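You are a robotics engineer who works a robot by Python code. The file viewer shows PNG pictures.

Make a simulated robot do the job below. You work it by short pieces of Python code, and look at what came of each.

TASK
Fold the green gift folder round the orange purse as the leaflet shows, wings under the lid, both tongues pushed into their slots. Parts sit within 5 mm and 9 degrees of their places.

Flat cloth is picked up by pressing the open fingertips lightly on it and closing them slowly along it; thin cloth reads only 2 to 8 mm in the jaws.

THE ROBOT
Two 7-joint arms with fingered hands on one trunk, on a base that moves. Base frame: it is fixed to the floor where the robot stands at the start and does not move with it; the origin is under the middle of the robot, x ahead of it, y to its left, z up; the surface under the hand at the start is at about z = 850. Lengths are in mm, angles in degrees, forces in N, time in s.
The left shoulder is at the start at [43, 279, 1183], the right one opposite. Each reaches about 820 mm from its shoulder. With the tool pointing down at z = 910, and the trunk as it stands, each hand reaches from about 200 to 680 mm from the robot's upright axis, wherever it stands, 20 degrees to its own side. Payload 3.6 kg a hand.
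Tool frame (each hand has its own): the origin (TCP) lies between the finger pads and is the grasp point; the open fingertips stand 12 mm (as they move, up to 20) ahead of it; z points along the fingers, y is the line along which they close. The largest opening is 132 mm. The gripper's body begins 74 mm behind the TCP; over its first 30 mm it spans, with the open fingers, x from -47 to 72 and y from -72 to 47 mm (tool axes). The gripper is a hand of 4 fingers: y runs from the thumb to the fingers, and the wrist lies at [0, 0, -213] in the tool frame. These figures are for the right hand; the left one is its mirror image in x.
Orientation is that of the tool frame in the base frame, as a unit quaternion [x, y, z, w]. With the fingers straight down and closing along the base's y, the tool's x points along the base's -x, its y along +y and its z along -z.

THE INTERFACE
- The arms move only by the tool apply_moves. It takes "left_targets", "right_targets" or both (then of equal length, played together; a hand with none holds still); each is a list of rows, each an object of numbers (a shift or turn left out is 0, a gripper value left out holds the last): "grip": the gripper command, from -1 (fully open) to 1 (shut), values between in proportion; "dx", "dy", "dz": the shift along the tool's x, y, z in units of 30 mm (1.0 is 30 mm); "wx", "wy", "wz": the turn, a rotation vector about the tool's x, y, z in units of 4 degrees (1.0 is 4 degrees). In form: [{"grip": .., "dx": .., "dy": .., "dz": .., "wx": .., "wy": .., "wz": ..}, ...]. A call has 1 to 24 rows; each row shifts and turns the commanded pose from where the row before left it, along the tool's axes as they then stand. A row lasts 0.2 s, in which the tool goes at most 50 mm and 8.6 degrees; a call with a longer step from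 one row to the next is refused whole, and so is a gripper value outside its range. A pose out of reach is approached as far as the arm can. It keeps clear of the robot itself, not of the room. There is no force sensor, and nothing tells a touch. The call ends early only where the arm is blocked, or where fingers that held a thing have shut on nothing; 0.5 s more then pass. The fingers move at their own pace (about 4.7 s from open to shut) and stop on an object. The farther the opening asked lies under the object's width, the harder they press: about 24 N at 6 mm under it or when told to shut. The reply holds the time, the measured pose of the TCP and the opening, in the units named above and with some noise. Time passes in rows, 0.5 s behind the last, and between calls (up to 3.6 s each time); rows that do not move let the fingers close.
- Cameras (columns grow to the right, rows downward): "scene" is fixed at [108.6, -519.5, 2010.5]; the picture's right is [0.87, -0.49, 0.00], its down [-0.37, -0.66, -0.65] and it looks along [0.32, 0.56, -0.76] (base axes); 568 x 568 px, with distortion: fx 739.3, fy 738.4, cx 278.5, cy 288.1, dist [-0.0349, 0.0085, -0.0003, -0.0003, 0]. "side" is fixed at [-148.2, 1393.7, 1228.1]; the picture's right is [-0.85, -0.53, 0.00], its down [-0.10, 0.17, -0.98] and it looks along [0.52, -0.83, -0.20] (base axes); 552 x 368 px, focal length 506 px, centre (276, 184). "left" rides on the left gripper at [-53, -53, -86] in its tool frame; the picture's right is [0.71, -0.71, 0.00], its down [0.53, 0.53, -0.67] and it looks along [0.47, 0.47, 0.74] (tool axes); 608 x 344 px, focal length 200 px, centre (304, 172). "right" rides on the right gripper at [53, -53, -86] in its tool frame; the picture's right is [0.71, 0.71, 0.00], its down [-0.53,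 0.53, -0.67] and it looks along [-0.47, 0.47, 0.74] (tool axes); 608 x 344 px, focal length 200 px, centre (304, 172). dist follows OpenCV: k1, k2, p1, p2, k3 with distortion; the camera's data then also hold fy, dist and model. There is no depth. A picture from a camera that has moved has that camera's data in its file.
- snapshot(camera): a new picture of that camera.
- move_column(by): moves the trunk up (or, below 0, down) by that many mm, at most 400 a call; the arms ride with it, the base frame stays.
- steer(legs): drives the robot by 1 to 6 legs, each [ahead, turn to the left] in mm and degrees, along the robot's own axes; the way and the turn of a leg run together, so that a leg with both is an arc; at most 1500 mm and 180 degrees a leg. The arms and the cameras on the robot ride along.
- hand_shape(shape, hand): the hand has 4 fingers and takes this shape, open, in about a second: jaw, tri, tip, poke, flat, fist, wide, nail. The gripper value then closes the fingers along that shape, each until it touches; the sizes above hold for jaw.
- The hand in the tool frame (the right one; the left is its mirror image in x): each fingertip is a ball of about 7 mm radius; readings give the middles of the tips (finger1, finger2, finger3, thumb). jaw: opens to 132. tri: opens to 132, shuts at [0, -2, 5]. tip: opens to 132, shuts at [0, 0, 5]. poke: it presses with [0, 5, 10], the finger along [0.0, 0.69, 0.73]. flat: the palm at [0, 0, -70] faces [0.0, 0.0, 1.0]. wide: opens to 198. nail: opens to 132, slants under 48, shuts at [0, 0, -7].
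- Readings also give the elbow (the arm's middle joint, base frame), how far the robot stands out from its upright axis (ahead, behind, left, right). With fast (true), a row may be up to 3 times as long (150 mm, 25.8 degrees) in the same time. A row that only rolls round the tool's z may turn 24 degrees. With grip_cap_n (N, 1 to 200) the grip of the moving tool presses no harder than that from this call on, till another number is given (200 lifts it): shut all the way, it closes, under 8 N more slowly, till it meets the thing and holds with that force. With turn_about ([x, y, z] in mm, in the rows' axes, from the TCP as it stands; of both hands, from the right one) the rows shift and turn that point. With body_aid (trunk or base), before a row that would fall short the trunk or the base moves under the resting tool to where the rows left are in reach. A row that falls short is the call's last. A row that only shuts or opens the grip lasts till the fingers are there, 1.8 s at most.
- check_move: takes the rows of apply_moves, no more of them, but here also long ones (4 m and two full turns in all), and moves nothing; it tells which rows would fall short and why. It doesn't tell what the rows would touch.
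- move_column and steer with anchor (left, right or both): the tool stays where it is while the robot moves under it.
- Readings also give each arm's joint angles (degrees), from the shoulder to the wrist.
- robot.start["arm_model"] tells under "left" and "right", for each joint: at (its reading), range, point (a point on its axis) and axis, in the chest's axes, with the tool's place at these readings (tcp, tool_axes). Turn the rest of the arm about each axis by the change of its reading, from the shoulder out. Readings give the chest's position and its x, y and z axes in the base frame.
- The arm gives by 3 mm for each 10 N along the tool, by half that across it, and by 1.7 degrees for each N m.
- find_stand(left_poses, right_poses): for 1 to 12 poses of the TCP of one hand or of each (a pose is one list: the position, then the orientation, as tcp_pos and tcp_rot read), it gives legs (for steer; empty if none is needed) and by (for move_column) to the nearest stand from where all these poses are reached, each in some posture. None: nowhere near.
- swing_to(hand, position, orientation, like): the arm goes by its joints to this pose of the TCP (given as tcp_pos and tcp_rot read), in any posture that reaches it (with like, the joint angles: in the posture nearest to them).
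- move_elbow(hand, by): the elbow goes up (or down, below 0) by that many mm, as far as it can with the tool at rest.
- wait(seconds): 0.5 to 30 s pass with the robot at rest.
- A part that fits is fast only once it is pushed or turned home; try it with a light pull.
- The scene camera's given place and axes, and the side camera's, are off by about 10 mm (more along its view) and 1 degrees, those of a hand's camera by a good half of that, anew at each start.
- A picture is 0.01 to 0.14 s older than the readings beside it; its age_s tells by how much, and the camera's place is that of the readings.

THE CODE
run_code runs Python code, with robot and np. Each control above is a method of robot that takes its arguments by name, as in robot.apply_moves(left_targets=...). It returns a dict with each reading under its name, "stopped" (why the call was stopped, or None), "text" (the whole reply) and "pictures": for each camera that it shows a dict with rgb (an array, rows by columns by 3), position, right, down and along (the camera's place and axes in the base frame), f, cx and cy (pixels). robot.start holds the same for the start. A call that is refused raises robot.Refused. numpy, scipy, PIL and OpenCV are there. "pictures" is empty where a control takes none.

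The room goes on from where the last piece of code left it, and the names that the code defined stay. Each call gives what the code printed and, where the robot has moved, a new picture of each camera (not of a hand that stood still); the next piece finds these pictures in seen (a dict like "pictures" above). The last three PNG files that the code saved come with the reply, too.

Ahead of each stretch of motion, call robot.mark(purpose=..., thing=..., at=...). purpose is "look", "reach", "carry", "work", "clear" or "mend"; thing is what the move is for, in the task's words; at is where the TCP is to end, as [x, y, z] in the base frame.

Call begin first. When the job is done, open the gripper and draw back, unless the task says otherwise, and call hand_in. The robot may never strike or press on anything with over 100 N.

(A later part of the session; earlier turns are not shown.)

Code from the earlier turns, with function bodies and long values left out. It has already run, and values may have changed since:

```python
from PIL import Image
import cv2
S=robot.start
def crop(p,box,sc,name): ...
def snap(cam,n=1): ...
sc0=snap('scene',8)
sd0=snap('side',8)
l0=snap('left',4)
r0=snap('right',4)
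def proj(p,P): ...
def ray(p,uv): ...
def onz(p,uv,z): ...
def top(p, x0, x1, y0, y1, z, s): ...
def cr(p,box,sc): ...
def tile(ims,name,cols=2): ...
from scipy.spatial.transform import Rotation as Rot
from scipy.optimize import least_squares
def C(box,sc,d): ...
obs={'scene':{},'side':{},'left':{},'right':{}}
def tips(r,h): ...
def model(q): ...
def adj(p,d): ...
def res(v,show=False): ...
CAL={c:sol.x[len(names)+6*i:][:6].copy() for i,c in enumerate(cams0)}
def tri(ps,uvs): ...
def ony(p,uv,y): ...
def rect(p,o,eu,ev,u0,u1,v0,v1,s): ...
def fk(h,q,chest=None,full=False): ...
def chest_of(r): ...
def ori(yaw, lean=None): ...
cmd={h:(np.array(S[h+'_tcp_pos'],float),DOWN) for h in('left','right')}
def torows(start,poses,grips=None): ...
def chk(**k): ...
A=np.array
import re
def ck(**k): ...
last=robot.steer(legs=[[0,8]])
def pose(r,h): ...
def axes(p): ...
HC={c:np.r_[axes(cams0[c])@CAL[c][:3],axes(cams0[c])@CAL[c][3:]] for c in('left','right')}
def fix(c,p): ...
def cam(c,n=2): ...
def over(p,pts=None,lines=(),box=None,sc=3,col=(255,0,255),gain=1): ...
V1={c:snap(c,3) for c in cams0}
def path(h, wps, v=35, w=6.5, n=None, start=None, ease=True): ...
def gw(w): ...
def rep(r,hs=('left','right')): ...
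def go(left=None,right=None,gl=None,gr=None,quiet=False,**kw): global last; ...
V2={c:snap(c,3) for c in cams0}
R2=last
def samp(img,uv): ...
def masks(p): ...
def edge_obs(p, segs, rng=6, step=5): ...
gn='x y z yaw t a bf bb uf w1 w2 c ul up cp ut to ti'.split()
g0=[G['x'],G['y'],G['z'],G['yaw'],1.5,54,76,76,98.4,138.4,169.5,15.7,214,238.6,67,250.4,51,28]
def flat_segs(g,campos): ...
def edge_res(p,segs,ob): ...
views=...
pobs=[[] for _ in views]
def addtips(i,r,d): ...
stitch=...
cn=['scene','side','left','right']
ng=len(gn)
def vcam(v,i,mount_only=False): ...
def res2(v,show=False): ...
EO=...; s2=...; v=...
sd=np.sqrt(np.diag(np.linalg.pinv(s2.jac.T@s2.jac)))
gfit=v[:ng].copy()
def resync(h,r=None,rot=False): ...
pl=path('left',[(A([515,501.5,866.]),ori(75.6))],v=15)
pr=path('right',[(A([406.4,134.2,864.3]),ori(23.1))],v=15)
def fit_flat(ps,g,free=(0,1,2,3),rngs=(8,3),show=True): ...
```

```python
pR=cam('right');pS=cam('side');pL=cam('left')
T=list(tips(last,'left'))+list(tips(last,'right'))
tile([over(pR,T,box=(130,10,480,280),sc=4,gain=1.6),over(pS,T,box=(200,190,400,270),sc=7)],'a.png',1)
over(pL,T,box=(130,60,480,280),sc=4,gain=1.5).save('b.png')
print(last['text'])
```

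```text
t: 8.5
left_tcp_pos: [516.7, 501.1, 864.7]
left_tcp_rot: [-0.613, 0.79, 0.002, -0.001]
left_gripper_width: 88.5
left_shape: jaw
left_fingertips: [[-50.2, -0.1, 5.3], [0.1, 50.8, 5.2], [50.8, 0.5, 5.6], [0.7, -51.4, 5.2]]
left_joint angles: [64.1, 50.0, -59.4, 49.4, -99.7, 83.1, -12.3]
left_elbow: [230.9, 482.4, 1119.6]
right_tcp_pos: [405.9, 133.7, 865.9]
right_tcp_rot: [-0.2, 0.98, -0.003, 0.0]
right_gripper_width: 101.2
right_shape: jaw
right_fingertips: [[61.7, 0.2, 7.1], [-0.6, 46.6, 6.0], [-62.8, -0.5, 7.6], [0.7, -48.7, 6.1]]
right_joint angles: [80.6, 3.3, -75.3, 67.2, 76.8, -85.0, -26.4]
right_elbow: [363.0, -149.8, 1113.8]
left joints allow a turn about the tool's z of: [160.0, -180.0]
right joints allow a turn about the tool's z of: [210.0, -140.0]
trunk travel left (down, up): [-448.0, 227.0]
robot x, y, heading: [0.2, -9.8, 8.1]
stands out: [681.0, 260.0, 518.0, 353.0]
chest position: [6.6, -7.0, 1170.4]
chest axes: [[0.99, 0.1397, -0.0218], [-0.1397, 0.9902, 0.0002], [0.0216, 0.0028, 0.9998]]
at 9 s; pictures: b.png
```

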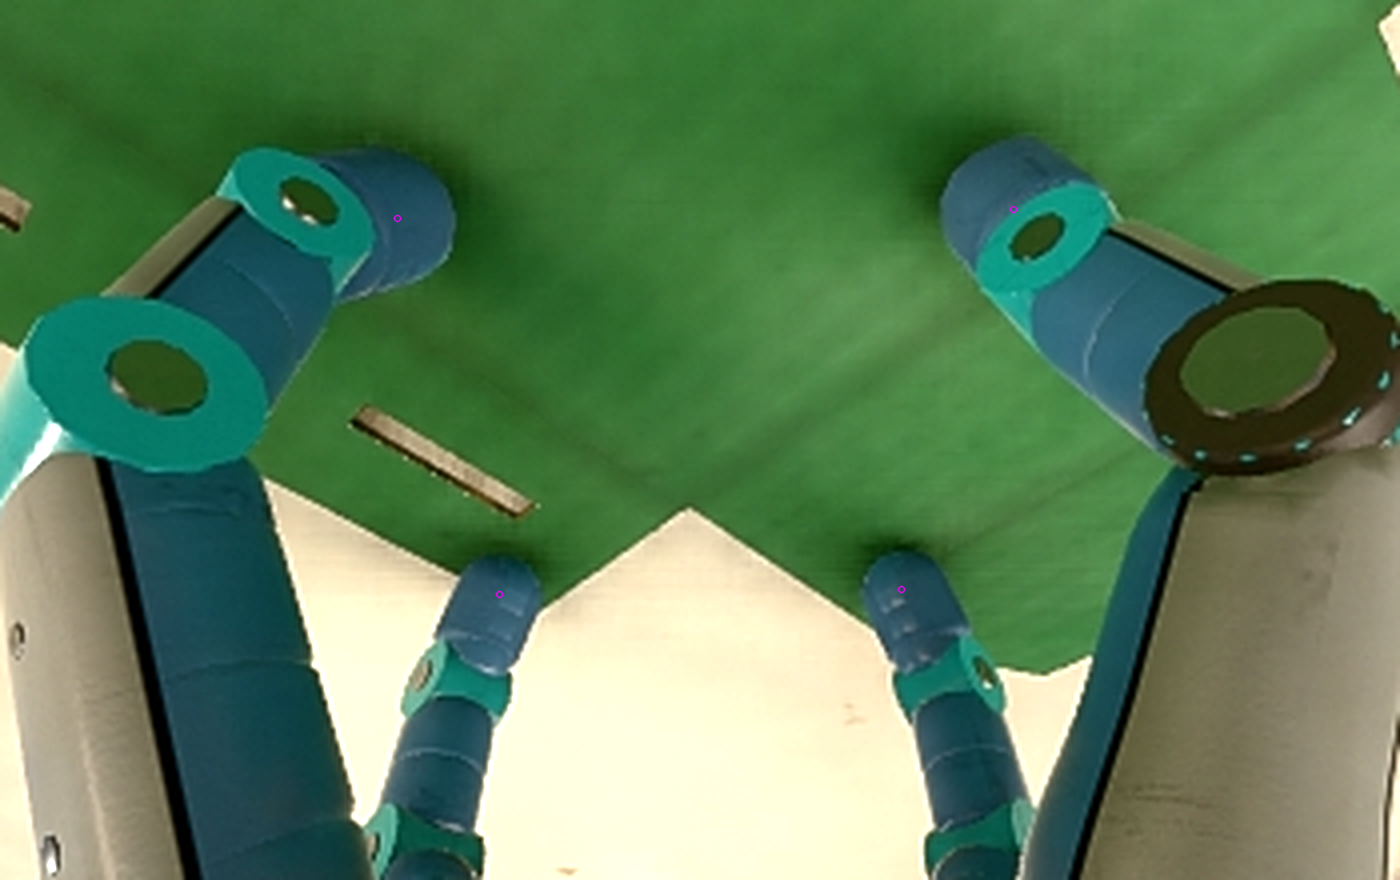

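View /workdir/runs/start0/a.png

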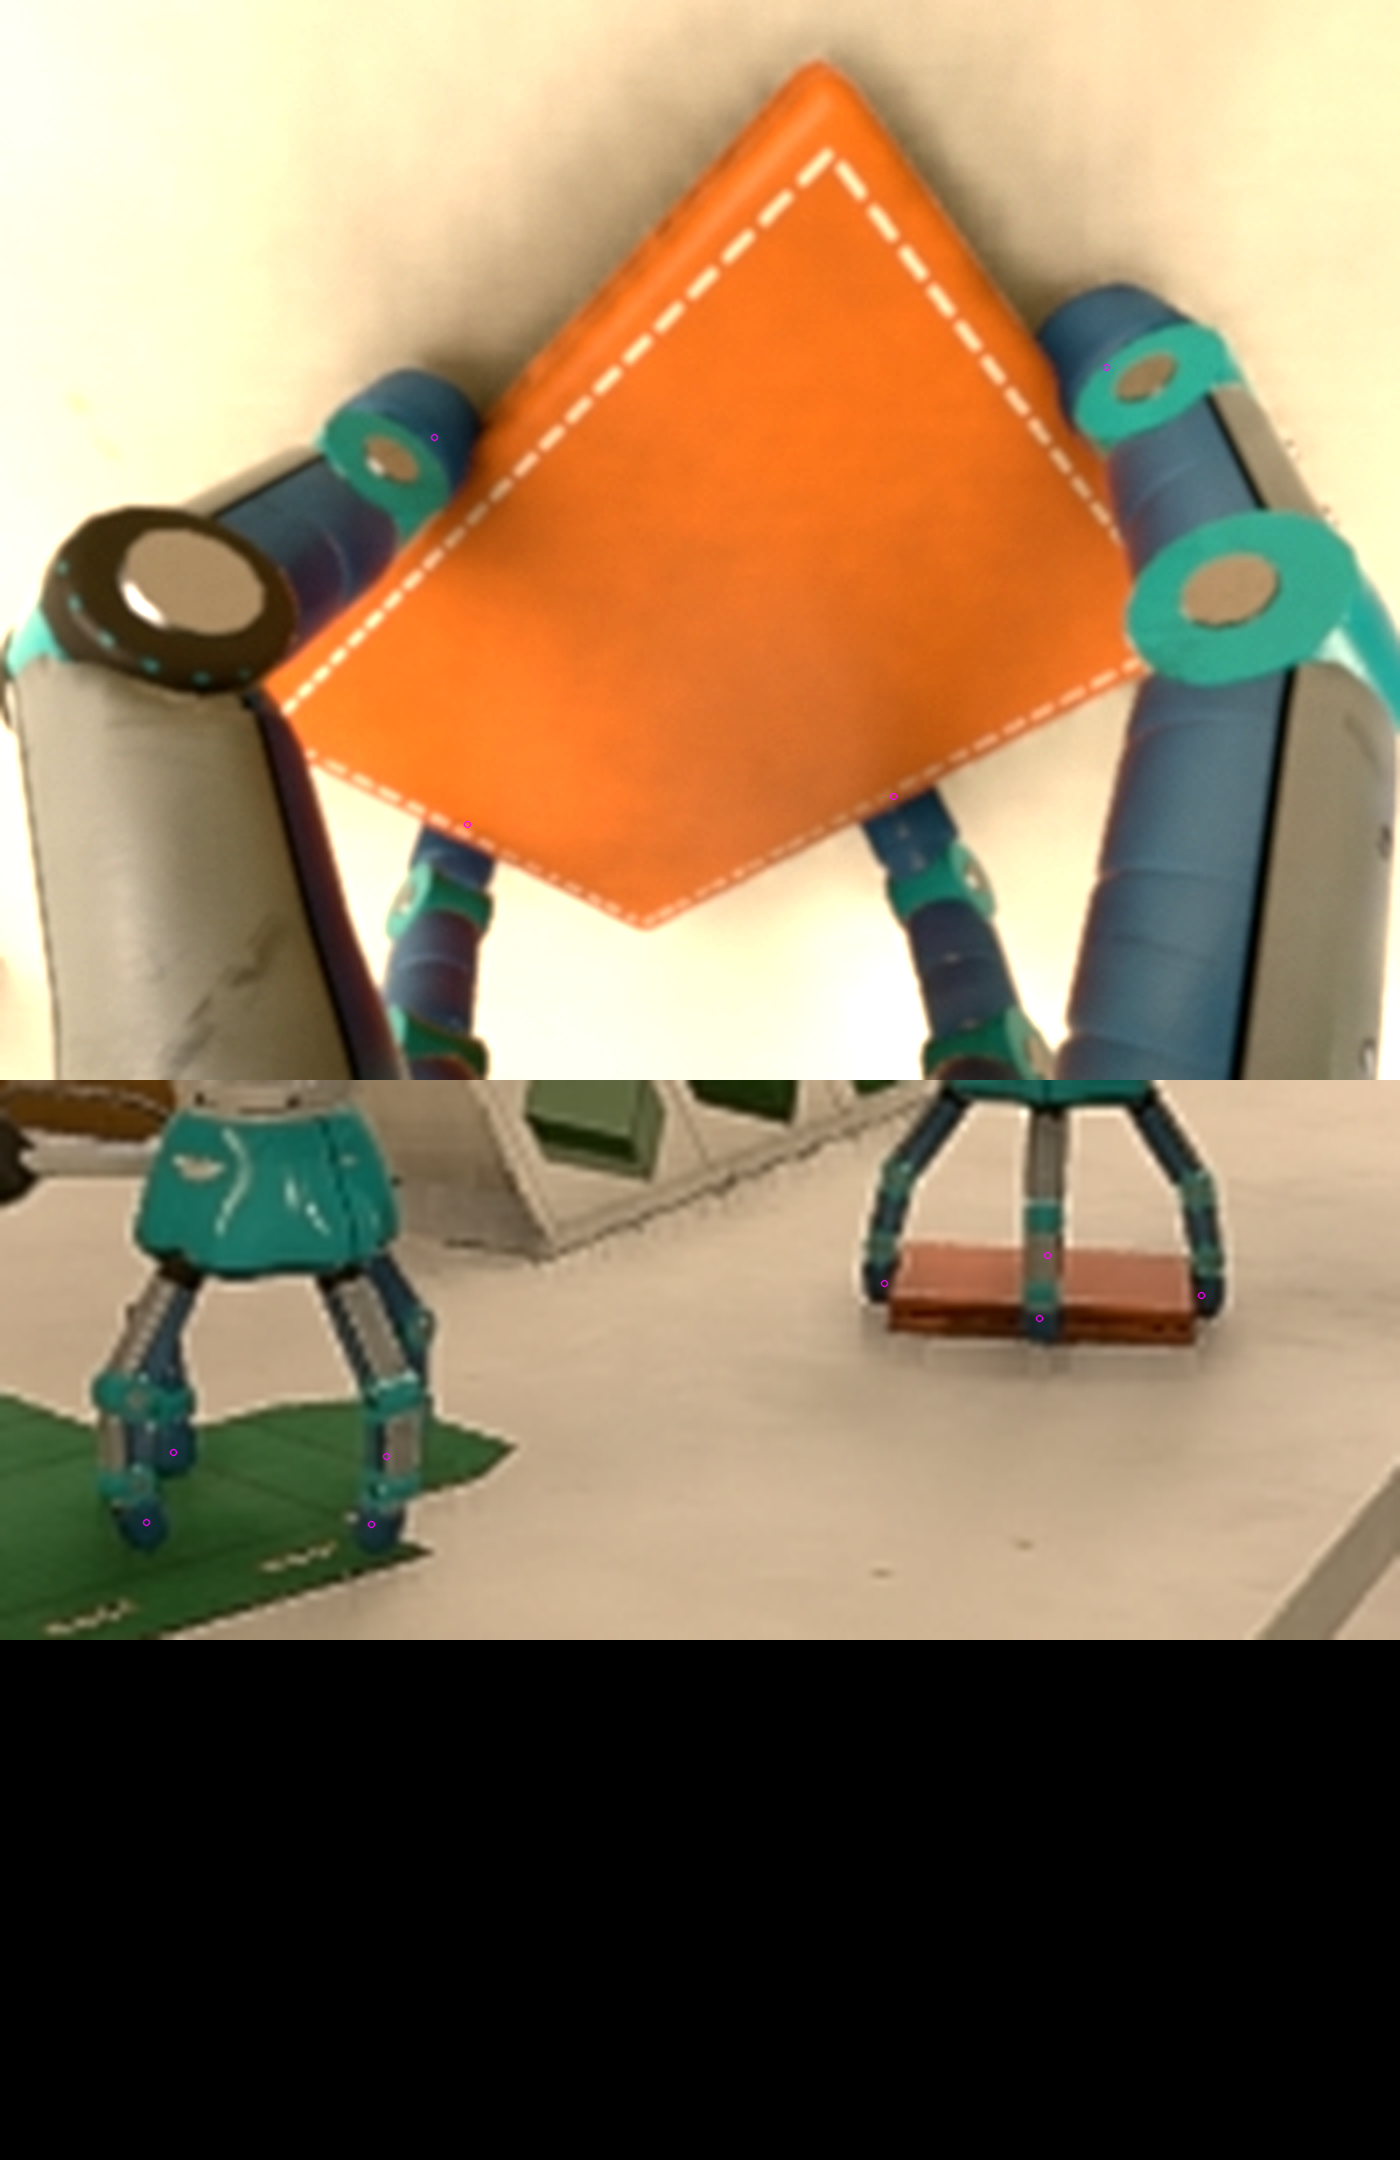

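```python
def Rz(a): return Rot.from_euler('z',a,degrees=True)
F0=(A([gfit[0],gfit[1],0]),Rz(gfit[3]))
fp=path(None,[(A([440,425,0.]),Rz(-68)),(A([386,140,0.]),Rz(-85))],v=20,w=5,start=F0)
relp=F0[1].inv().apply(cmd['left'][0]-F0[0]); relR=F0[1].inv()*cmd['left'][1]
dragL=[(p+R.apply(relp),R*relR) for p,R in fp]
edge=A([[250,51,0],[238,68,0],[214,76,0],[150,76,0],[38,170,0],[-38,170,0]])
dmin=min(np.hypot(np.maximum(620-q[0],0),np.maximum(q[1]-179,0)) for p,R in fp for q in p+R.apply(edge))
print(len(fp),'leaflet clearance',dmin,dragL[-1][0])
pr=path('right',[(A([406.6,134.6,885.]),ori(23.1)),(A([410,100,922.]),ori(19)),(A([420,-35,930.]),ori(5))],n=11)
print(ck(left=dragL[:11],right=pr))
robot.mark(purpose='carry',thing='green gift folder, slid within reach of both hands; orange purse lifted out of its way',at=[float(x) for x in dragL[-1][0]])
go(dragL[:11],pr,grip_cap_n=14)
g=gfit.copy(); g[:2]=fp[10][0][:2]; g[3]=fp[10][1].as_euler('zyx',degrees=True)[0]; print(g[:4]); fit_flat([cam('left')],g,rngs=(12,6,3));
```

```text
32 leaflet clearance 49.0012317643029 [321.13209092 172.37114751 860.5       ]
every row is in reach
left t 11.2 tcp [395.1 461.1 864.8] err [3.8 1.6 4.3] rot err [ 0.3 -0.6  0.3] w 85.5 [[-52.4, -0.2, 5.9], [-0.1, 44.7, 5.9], [45.4, 0.2, 5.9], [-0.1, -47.3, 4.5]] q [50.6, 71.9, -58.4, 96.7, -98.9, 78.9, -26.2]
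right t 11.2 tcp [419.9 -35.6 931.6] err [-0.1 -0.6  1.6] rot err [ 0.2  0.4 -0.1] w 103.8 [[64.1, -0.4, 6.2], [-0.1, 48.0, 6.5], [-63.8, -0.5, 6.7], [-0.1, -49.1, 6.2]] q [76.2, 36.2, -69.2, 104.2, 82.4, -91.3, -5.1]
[463.5017283  466.06537902 851.12741777 -53.27939362]
flat fit [462.46 477.37 835.92 -47.89] n [10] med px 2.58
at 11 s; pictures: scene, right, left, side
```

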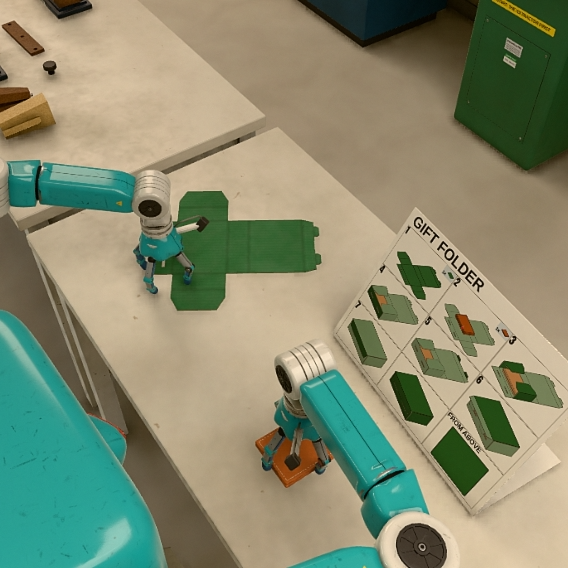

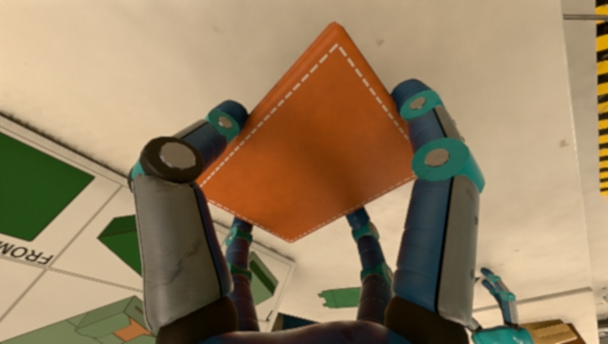

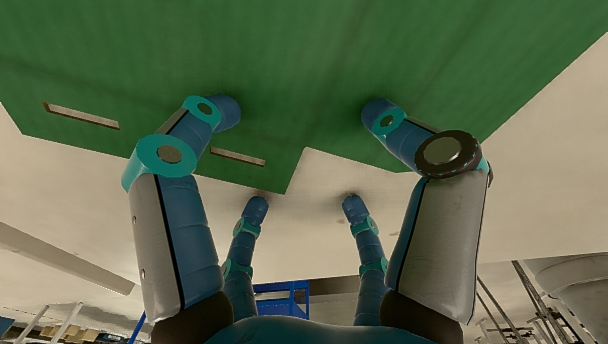

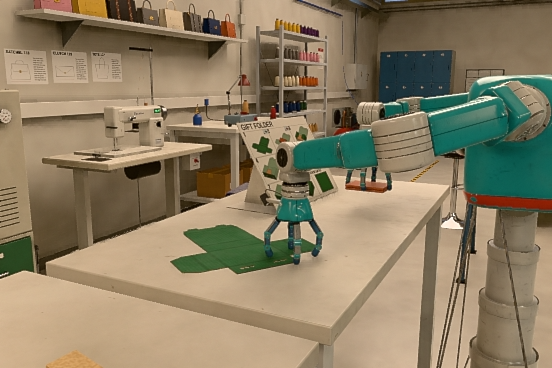

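```python
pL=cam('left');pC=cam('scene',3)
def from2(Pa,Pb,fa,fb):
    a=np.degrees(np.arctan2(*(Pb-Pa)[1::-1])-np.arctan2(fb[1]-fa[1],fb[0]-fa[0])); a=(a+180)%360-180
    c=(Pa+Pb)/2-Rz(a).apply([(fa[0]+fb[0])/2,(fa[1]+fb[1])/2,0]); return c[0],c[1],a
Pa,Pb=onz(pL,[(22,133),(285,194)],851)
g=gfit.copy(); g[0],g[1],g[3]=from2(Pa,Pb,(-99,75.5),(-99,-75.5))
g=fit_flat([pL],g); fit_flat([pC],g,free=(0,1,3))
print(Rz(g[3]).inv().apply(tips(last,'left')-g[:3]).round(1))
```

```text
flat fit [489.72 500.12 851.19 -27.89] n [50] med px 0.19
flat fit [490.23 500.55 851.19 -27.84] n [80] med px 0.09
[[ -42.9  -31.3    8.3]
 [-105.8  -59.6    7.6]
 [ -84.8 -119.7    7.2]
 [ -22.5  -98.7    9.2]]
at 11 s; pictures: none, as the robot has not moved
```

```python
g1=g.copy(); c=A([g[0],g[1],0])+Rz(g[3]).apply([-10,0,0]); yw=g[3]+90
robot.mark(purpose='mend',thing='green gift folder (hand slipped while sliding it)',at=[float(c[0]),float(c[1]),863])
p0=cmd['left'][0]
pl=path('left',[(p0+[2,1,14],cmd['left'][1]),(c+[0,0,876],ori(yw)),(c+[0,0,866],ori(yw))],v=15,w=6)
go(pl,gl=132,grip_cap_n=200)
go(path('left',[(c+[0,0,859.5],ori(yw))],n=2))
g=fit_flat([cam('left')],g)
print(Rz(g[3]).inv().apply(tips(last,'left')-g[:3]).round(1))
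```

```text
left t 13.9 tcp [482.7 505.  866.6] err [1.8 0.2 0.6] rot err [ 0.2  0.1 -0.1] w 130.8 [[-73.4, 0.5, 4.1], [0.2, 73.1, 5.1], [72.8, -0.1, 4.2], [0.1, -72.7, 5.0]] q [59.7, 58.1, -58.9, 64.1, -98.5, 82.8, -19.7]
left t 14.5 tcp [483.4 503.6 862.7] err [ 2.5 -1.2  3.2] rot err [ 0.2  0.1 -0.1] w 130.8 [[-73.4, 0.5, 4.1], [0.2, 73.1, 5.1], [73.1, 0.0, 5.2], [0.1, -72.7, 5.0]] q [59.4, 57.7, -59.0, 63.7, -98.7, 82.3, -19.8]
flat fit [485.48 495.08 849.55 -27.21] n [38] med px 0.1
[[ -5.3  80.    9.2]
 [-78.9   7.4   8.3]
 [ -6.8 -66.5   7.8]
 [ 66.9   5.5   7.9]]
at 14 s; pictures: scene, left, side
```

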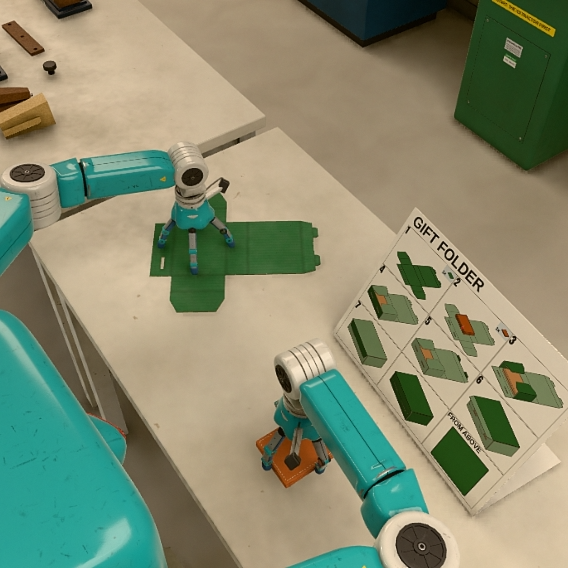

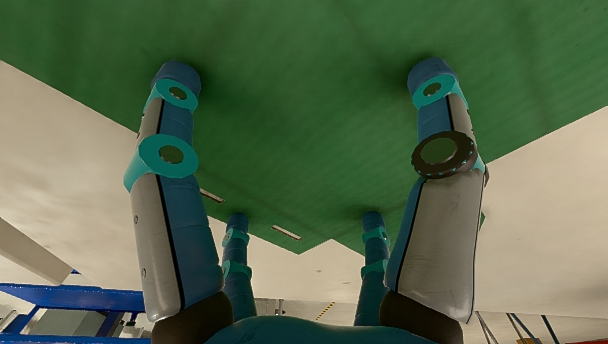

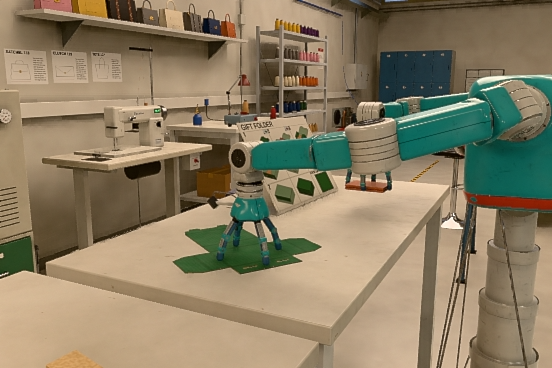

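```python
g[2]=851.1
g=fit_flat([cam('scene')],g,free=(0,1,3),rngs=(4,3))
F0=(A([g[0],g[1],0]),Rz(g[3]))
fp=path(None,[(A([420,400,0.]),Rz(-68)),(A([386,140,0.]),Rz(-85))],v=20,w=5,start=F0)
relp=F0[1].inv().apply(cmd['left'][0]-F0[0]); relR=F0[1].inv()*cmd['left'][1]
dragL=[(p+R.apply(relp),R*relR) for p,R in fp]
dmin=min(np.hypot(np.maximum(620-q[0],0),np.maximum(q[1]-179,0)) for p,R in fp for q in p+R.apply(edge))
print(len(fp),'leaflet clearance',dmin,dragL[-1][0]); print(ck(left=dragL[1::2]+dragL[-1:]))
robot.mark(purpose='carry',thing='green gift folder, slid within reach of both hands',at=[float(x) for x in dragL[-1][0]])
go(dragL[:12])
g[:2]=fp[11][0][:2]; g[3]=fp[11][1].as_euler('zyx',degrees=True)[0]; print(g[:4]); fit_flat([cam('left')],g); fit_flat([cam('scene')],g,free=(0,1,3),rngs=(5,3));
```

```text
flat fit [486.02 497.47 851.1  -27.42] n [81] med px 0.09
27 leaflet clearance 50.736408928761 [389.43382526 148.27362313 859.5       ]
every row is in reach
left t 17.3 tcp [420.8 394.4 862.4] err [3.9 1.  2.9] rot err [ 0.  -0.2  0.3] w 131.0 [[-72.1, -0.3, 6.5], [0.1, 71.7, 5.8], [73.1, 0.0, 5.2], [0.1, -71.8, 4.6]] q [55.9, 63.1, -61.2, 96.2, -101.2, 82.1, -34.3]
[415.82975255 384.48387394 851.1        -69.33198935]
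flat fit [417.15 388.3  850.03 -68.09] n [39] med px 0.09
flat fit [418.91 388.25 851.1  -68.29] n [88] med px 0.05
at 17 s; pictures: scene, left, side
```

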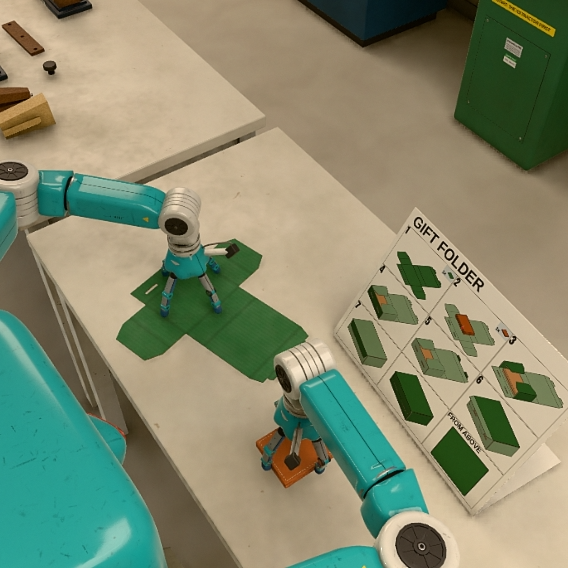

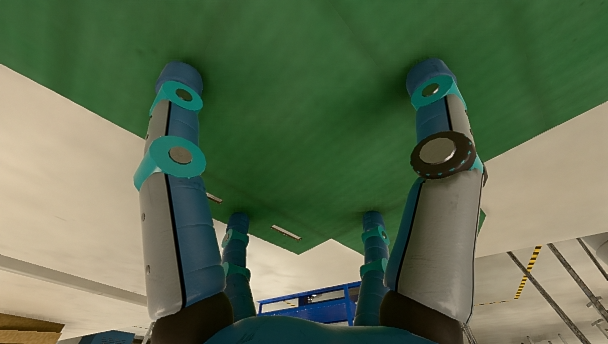

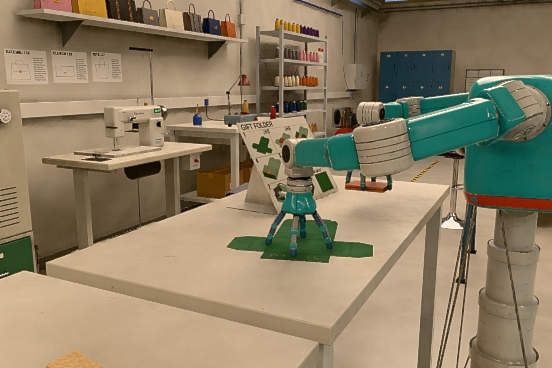

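```python
def short(t): return re.sub(r'; with body_aid.*?reach\)',')',t)
for cx,cy in((395,145),(410,150),(410,170)):
    W=lambda u,v,z: A([cx,cy,851.])+Rz(-85).apply([u,v,z])
    ev_=Rz(-85).apply([0,1,0])[:2]
    print(cx,cy,short(ck(left=[(W(-15,100,80),ori(95)),(W(-15,143,3),ori(95,4*ev_)),(W(-15,115,5),ori(95,-28*ev_)),(W(-15,160,60),ori(95)),(W(-15,160,10),ori(95)),(W(-15,160,10),ori(95,10*ev_)),(W(-15,100,40),ori(95,10*ev_)),(W(-100,0,90),ori(95)),(W(-15,-143,60),ori(95)),(W(-15,-143,3),ori(95,-4*ev_)),(W(-15,-115,5),ori(95,28*ev_)),(W(-15,-160,60),ori(95)),(W(-15,-160,10),ori(95)),(W(-15,-160,10),ori(95,-10*ev_)),(W(-15,-100,40),ori(95,-10*ev_))])))
    print('   ',short(ck(right=[(W(0,0,70),ori(5)),(W(0,0,14),ori(5)),(W(110,0,30),ori(5)),(W(230,40,5),ori(5)),(W(230,-40,5),ori(5)),(W(230,-40,5),ori(5,[0,28]))])))
```

```text
395 145 every row is in reach
    every row is in reach
410 150 left hand would fall short: row 6 (row 6: the arm is stretched; short by 1.0 mm and 4.0 degrees; another posture of the arm reaches the last pose)
    every row is in reach
410 170 left hand would fall short: row 6 (row 6: the arm is stretched; short by 0.0 mm and 3.0 degrees; another posture of the arm reaches the last pose)
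    every row is in reach
at 17 s; pictures: scene, side
```

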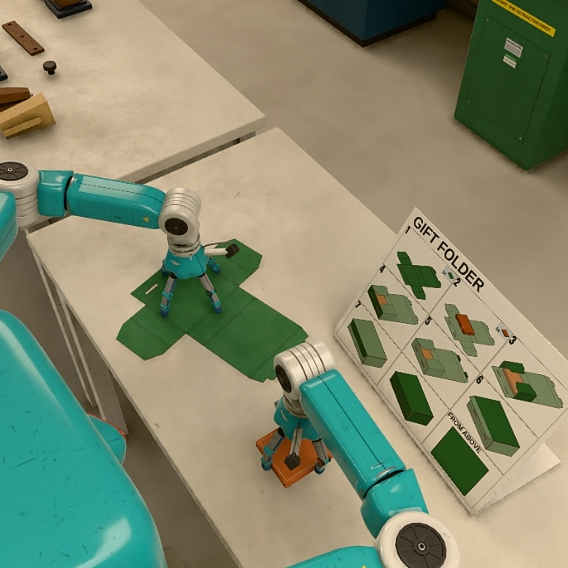

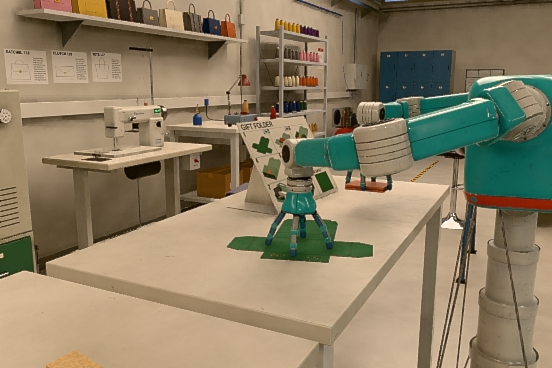

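```python
g=fit_flat([cam('scene')],g,free=(0,1,3),rngs=(5,3))
F0=(A([g[0],g[1],0]),Rz(g[3]))
fp=path(None,[(A([409,280,0.]),Rz(-80)),(A([409,165,0.]),Rz(-85))],v=22,w=5,start=F0)
relp=F0[1].inv().apply(cmd['left'][0]-F0[0]); relR=F0[1].inv()*cmd['left'][1]
dragL=[(p+R.apply(relp),R*relR) for p,R in fp]
print('leaflet clearance',min(np.hypot(np.maximum(620-q[0],0),np.maximum(q[1]-179,0)) for p,R in fp for q in p+R.apply(edge)))
robot.mark(purpose='carry',thing='green gift folder, slid within reach of both hands',at=[float(x) for x in dragL[-1][0]])
go(dragL)
g[:2]=[409,165];g[3]=-85
robot.mark(purpose='reach',thing='far wing of the folder',at=[545,270,950])
p0,R0=cmd['left']
go(path('left',[(p0+[0,0,10],R0)],n=3)+path('left',[(p0+[10,10,45],R0),(A([545,270,950.]),ori(95))],start=(p0+[0,0,10],R0)))
pL=cam('left');pC=cam('scene');pS=cam('side');pR=cam('right')
g=fit_flat([pL],g,rngs=(10,5,3)); fit_flat([pC],g,free=(0,1,3),rngs=(4,3)); fit_flat([pS],g,free=(0,1,3),rngs=(3,3)); fit_flat([pR],g)
```

```text
flat fit [418.91 388.24 851.1  -68.29] n [88] med px 0.06
leaflet clearance 37.939006869152536
left t 20.4 tcp [412.3 171.1 861.2] err [3.7 0.6 1.7] rot err [ 0.2 -0.2  0.2] w 131.3 [[-72.7, -0.1, 4.5], [1.0, 72.9, 5.0], [73.1, 0.0, 5.2], [0.0, -72.2, 5.2]] q [65.6, 36.3, -68.0, 99.5, -107.8, 89.3, -20.8]
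left t 25.3 tcp [545.7 269.8 951.3] err [ 0.7 -0.2  1.3] rot err [-0.1  0.2 -0.1] w 131.3 [[-72.5, 0.8, 6.0], [-0.2, 71.1, 4.9], [73.9, -0.2, 6.0], [-0.1, -72.4, 5.1]] q [76.0, 35.2, -58.3, 63.9, -102.2, 95.5, 38.0]
flat fit [409.23 163.48 850.88 -85.09] n [88] med px 0.12
flat fit [409.08 166.77 850.88 -85.09] n [95] med px 0.09
flat fit [408.81 165.66 850.88 -85.31] n [47] med px 0.11
flat fit [409.02 164.61 851.76 -85.1 ] n [81] med px 0.14
at 25 s; pictures: scene, left, side
```

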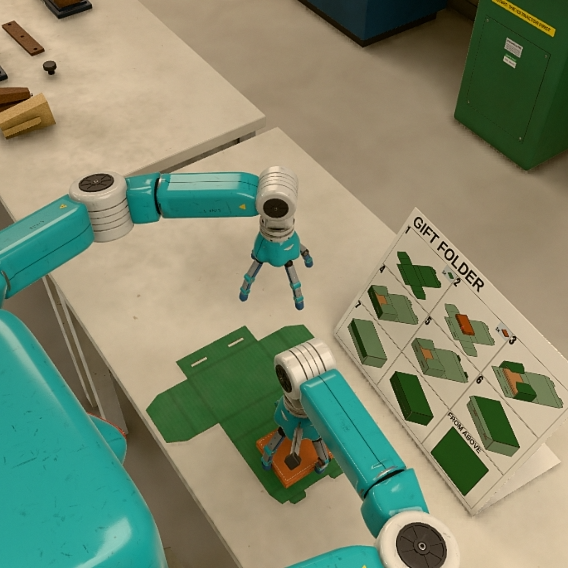

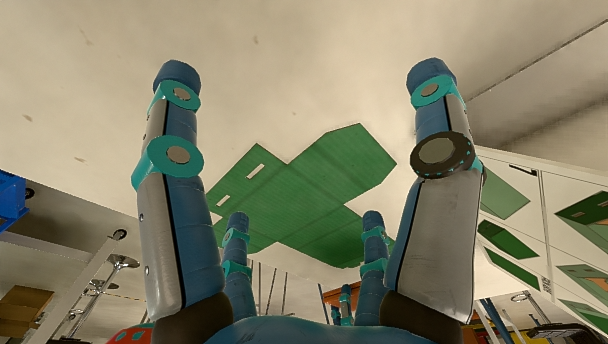

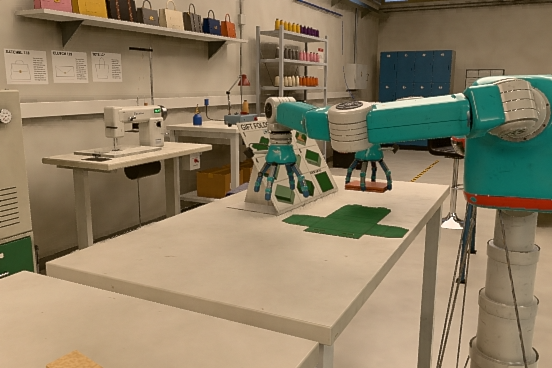

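```python
g[:4]=[409.1,164.8,851.2,-85.1]
lo=A([620,179,850.]); lu=A([140,0,265.]); lu/=np.linalg.norm(lu); lv=A([0,1,0.])
ims=[Image.fromarray(rect(p,lo,lu,lv,85,265,-424,-130,2.6)) for p in (fix('right',r0),fix('right',V1['right']),fix('scene',sc0),cam('right',4),cam('left',4))]
ims.append(over(cam('side',4),box=(335,170,400,200),sc=11))
tile(ims,'a.png')
over(pR,box=(190,10,430,250),sc=5).save('b.png')
```

```text
at 25 s; pictures: a.png, b.png
```

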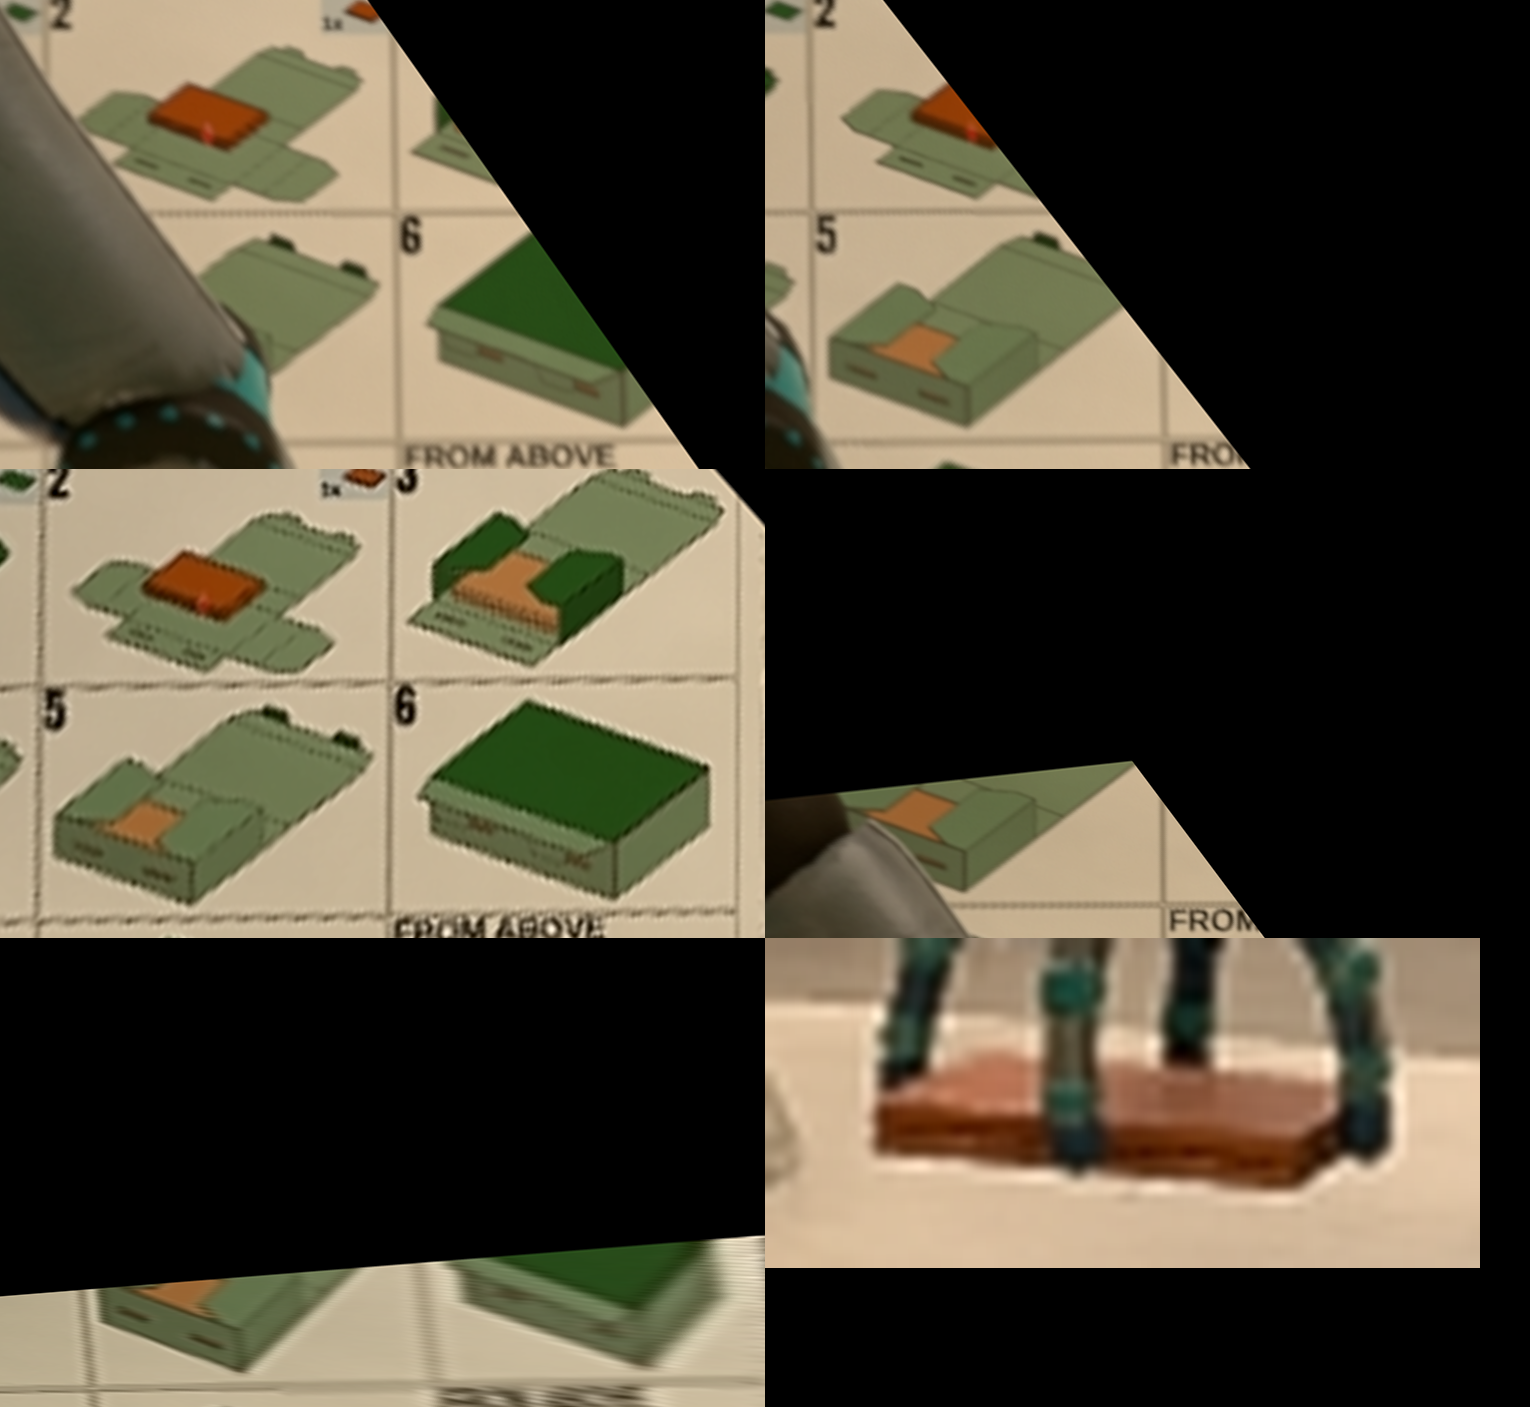

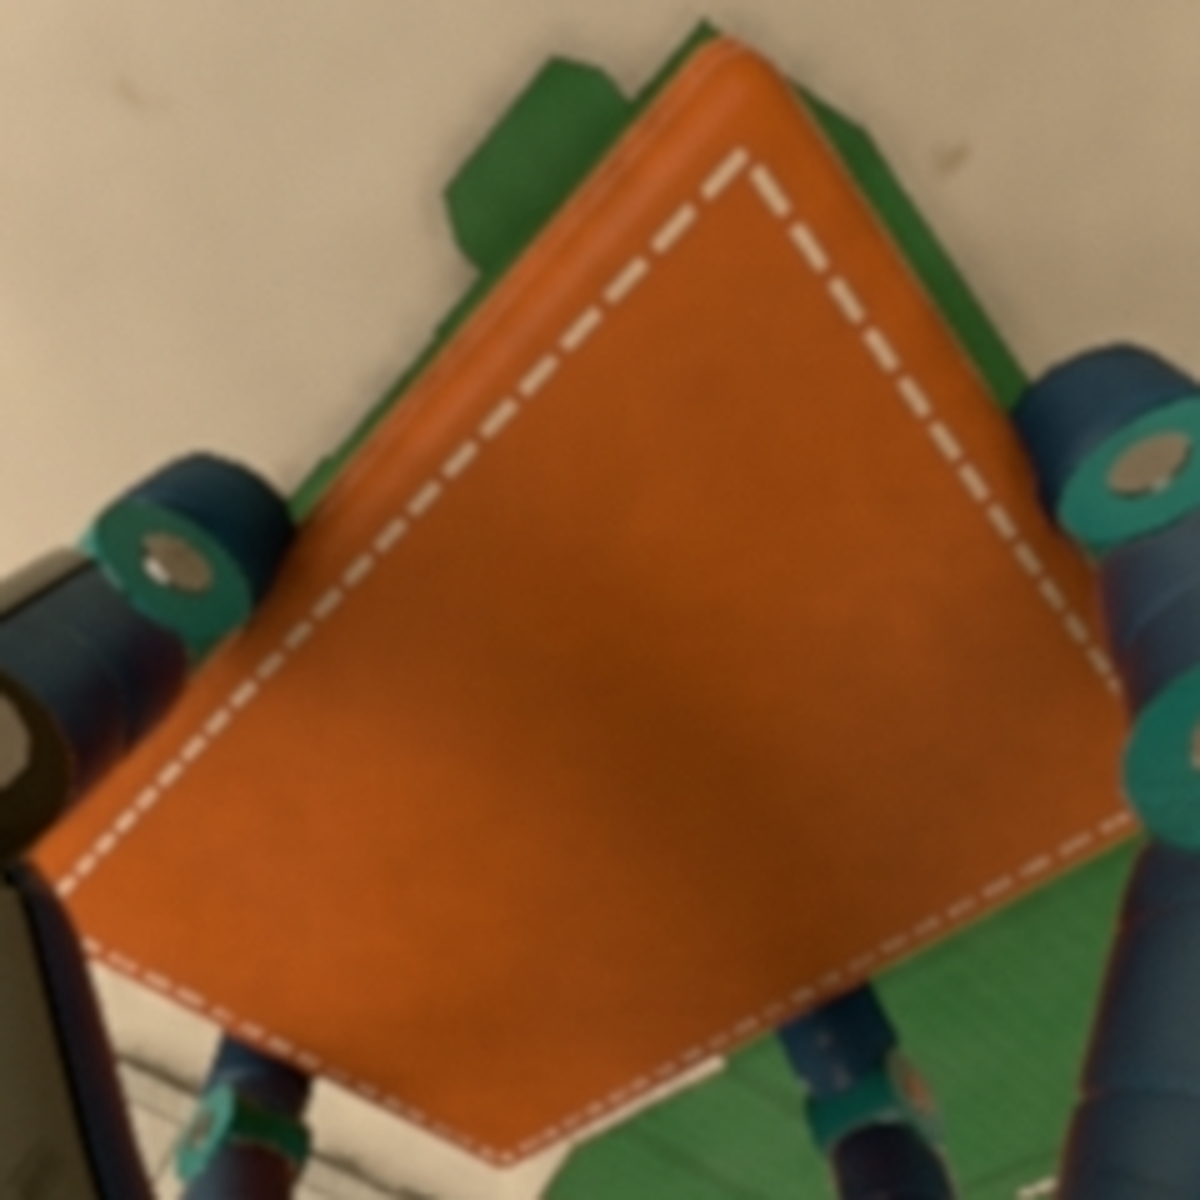

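```python
p,R=pose(last,'right')
c2=onz(pR,[(190+747/5,10+150/5),(190+502/5,10+1158/5)],p[2]+1)
off=R.inv().apply(c2-p); print(off,off.mean(0),np.degrees(np.arctan2(off[1,1]-off[0,1],off[0,0]-off[1,0])),np.degrees(np.arctan2(39.7,56.8)))
def W(u,v,z): return g[:3]+Rz(g[3]).apply([u,v,z])
def toF(P): return Rz(g[3]).inv().apply(np.asarray(P)-g[:3])
Rp=ori(g[3]+90); o_=off.mean(0)*[1,1,0]; tgt=W(0,0,0)-Rp.apply(o_)
robot.mark(purpose='carry',thing='orange purse onto the base of the folder',at=[float(tgt[0]),float(tgt[1]),867])
go(right=path('right',[(tgt+[2,-25,52],Rp),(tgt+[0.4,0.6,20],Rp)],v=28))
pL=cam('left');pR=cam('right')
gR=fit_flat([pR],g,rngs=(6,3))
def purse_lines(du=0,dv=0,da=0,z=16.5,a=39.7,b=56.8):
    return [[W(*(Rz(da).apply([s*a,t*b,z])+[du,dv,0])) for s,t in((1,1),(1,-1),(-1,-1),(-1,1),(1,1))]]
p,R=pose(last,'right'); print('purse centre',p+R.apply(o_))
```

```text
[[ 55.47375792 -40.93893042  -0.76497869]
 [-56.14253319  39.09503097  -1.24318259]] [-0.33438764 -0.92194973 -1.00408064] 35.64224568317346 34.95138009695964
right t 27.8 tcp [409.  163.8 873.9] err [-0.1 -2.5  2.7] rot err [-0.   0.2 -0.1] w 103.5 [[64.1, -0.4, 6.2], [0.2, 46.6, 5.9], [-64.6, -0.1, 7.4], [-0.1, -49.1, 6.2]] q [83.0, -3.1, -73.0, 56.6, 77.2, -85.4, -12.4]
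flat fit [407.93 164.95 851.45 -85.19] n [35] med px 0.13
purse centre [409.41058918 162.90937062 873.89850855]
at 28 s; pictures: scene, right, side
```

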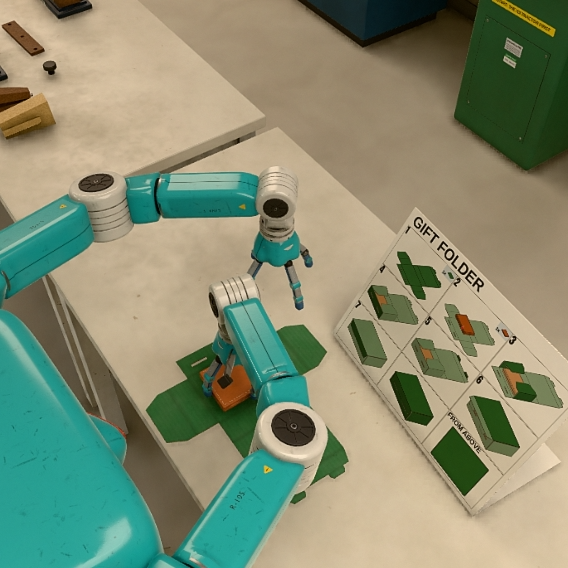

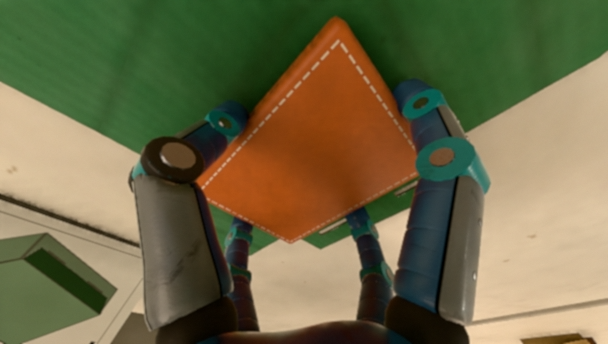

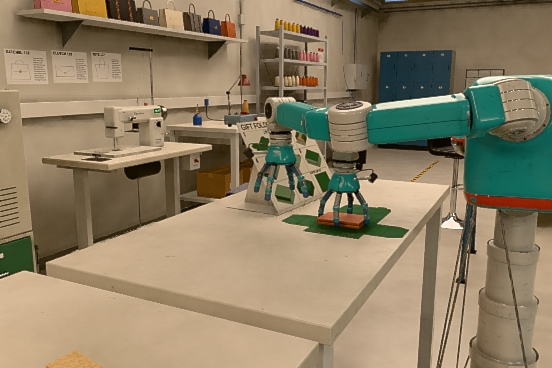

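```python
from scipy.ndimage import median_filter
def stitch_px(p):
    f=p['rgb'].astype(float); m=np.stack([median_filter(f[...,k],7) for k in range(3)],-1)
    org=(m[...,0]>1.55*m[...,1])&(m[...,0]>70)&(m[...,1]>1.3*m[...,2])
    org=cv2.erode(org.astype(np.uint8),np.ones((3,3)))>0
    y,x=np.nonzero(org&(f[...,2]-m[...,2]>22)&(f[...,0]>m[...,0])); return np.c_[x+.5,y+.5]
def fit_purse(p,x0,z,freez=False):
    uv=stitch_px(p)
    def f(x):
        q=Rz(x[2]).inv().apply(onz(p,uv,x[3] if freez else z)-[x[0],x[1],0])
        return np.maximum(abs(q[:,0])-39.7,abs(q[:,1])-56.8)/.6
    x=np.r_[x0,z] if freez else np.array(x0,float)
    x=least_squares(f,x,loss='soft_l1').x; s=least_squares(f,x,loss='cauchy'); print('purse',s.x.round(2),len(uv),(np.median(abs(s.fun))*.6).round(2)); return s.x
pu=fit_purse(pR,[409,163,-85],875,True)
d=gR[:2]-pu[:2]; print(d, gR[3]-pu[2])
if np.hypot(*d)<5:
    p0,R0=cmd['right']; p1=p0+[d[0],d[1],-7.2]; R1=Rz(np.clip(gR[3]-pu[2],-1.5,1.5))*R0
    go(right=path('right',[(p1,R1)],n=4))
    robot.mark(purpose='clear',thing='orange purse',at=[float(x) for x in p1])
    go(right=[(p1,R1)],gr=132)
    pR=cam('right'); gR=fit_flat([pR],g,rngs=(6,3)); pu=fit_purse(pR,pu[:3],868,True); print(pu[:2]-gR[:2])
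```

```text
purse [410.38 165.05 -84.31 871.36] 614 0.4
[-2.45266935 -0.09843514] -0.8739569744647184
right t 29.2 tcp [407.  164.2 867.1] err [ 0.4 -2.   3.1] rot err [-0.2 -0.1 -0.1] w 103.5 [[64.1, -0.4, 6.2], [0.2, 46.6, 5.9], [-64.6, -0.1, 7.4], [-0.1, -49.1, 6.2]] q [82.4, -3.5, -73.6, 56.8, 76.4, -85.0, -10.9]
right t 30.5 tcp [406.7 164.  866.6] err [ 0.1 -2.2  2.6] rot err [-0.2 -0.  -0.1] w 131.4 [[72.3, 0.5, 5.1], [-0.3, 73.7, 5.3], [-71.6, -0.7, 5.0], [-0.1, -72.3, 6.1]] q [82.3, -3.5, -73.6, 56.7, 76.5, -85.0, -11.0]
flat fit [409.39 166.88 851.77 -85.27] n [34] med px 0.09
purse [408.1  164.88 -86.18 868.56] 598 0.28
[-1.28889333 -2.00409047]
at 31 s; pictures: scene, right, side
```

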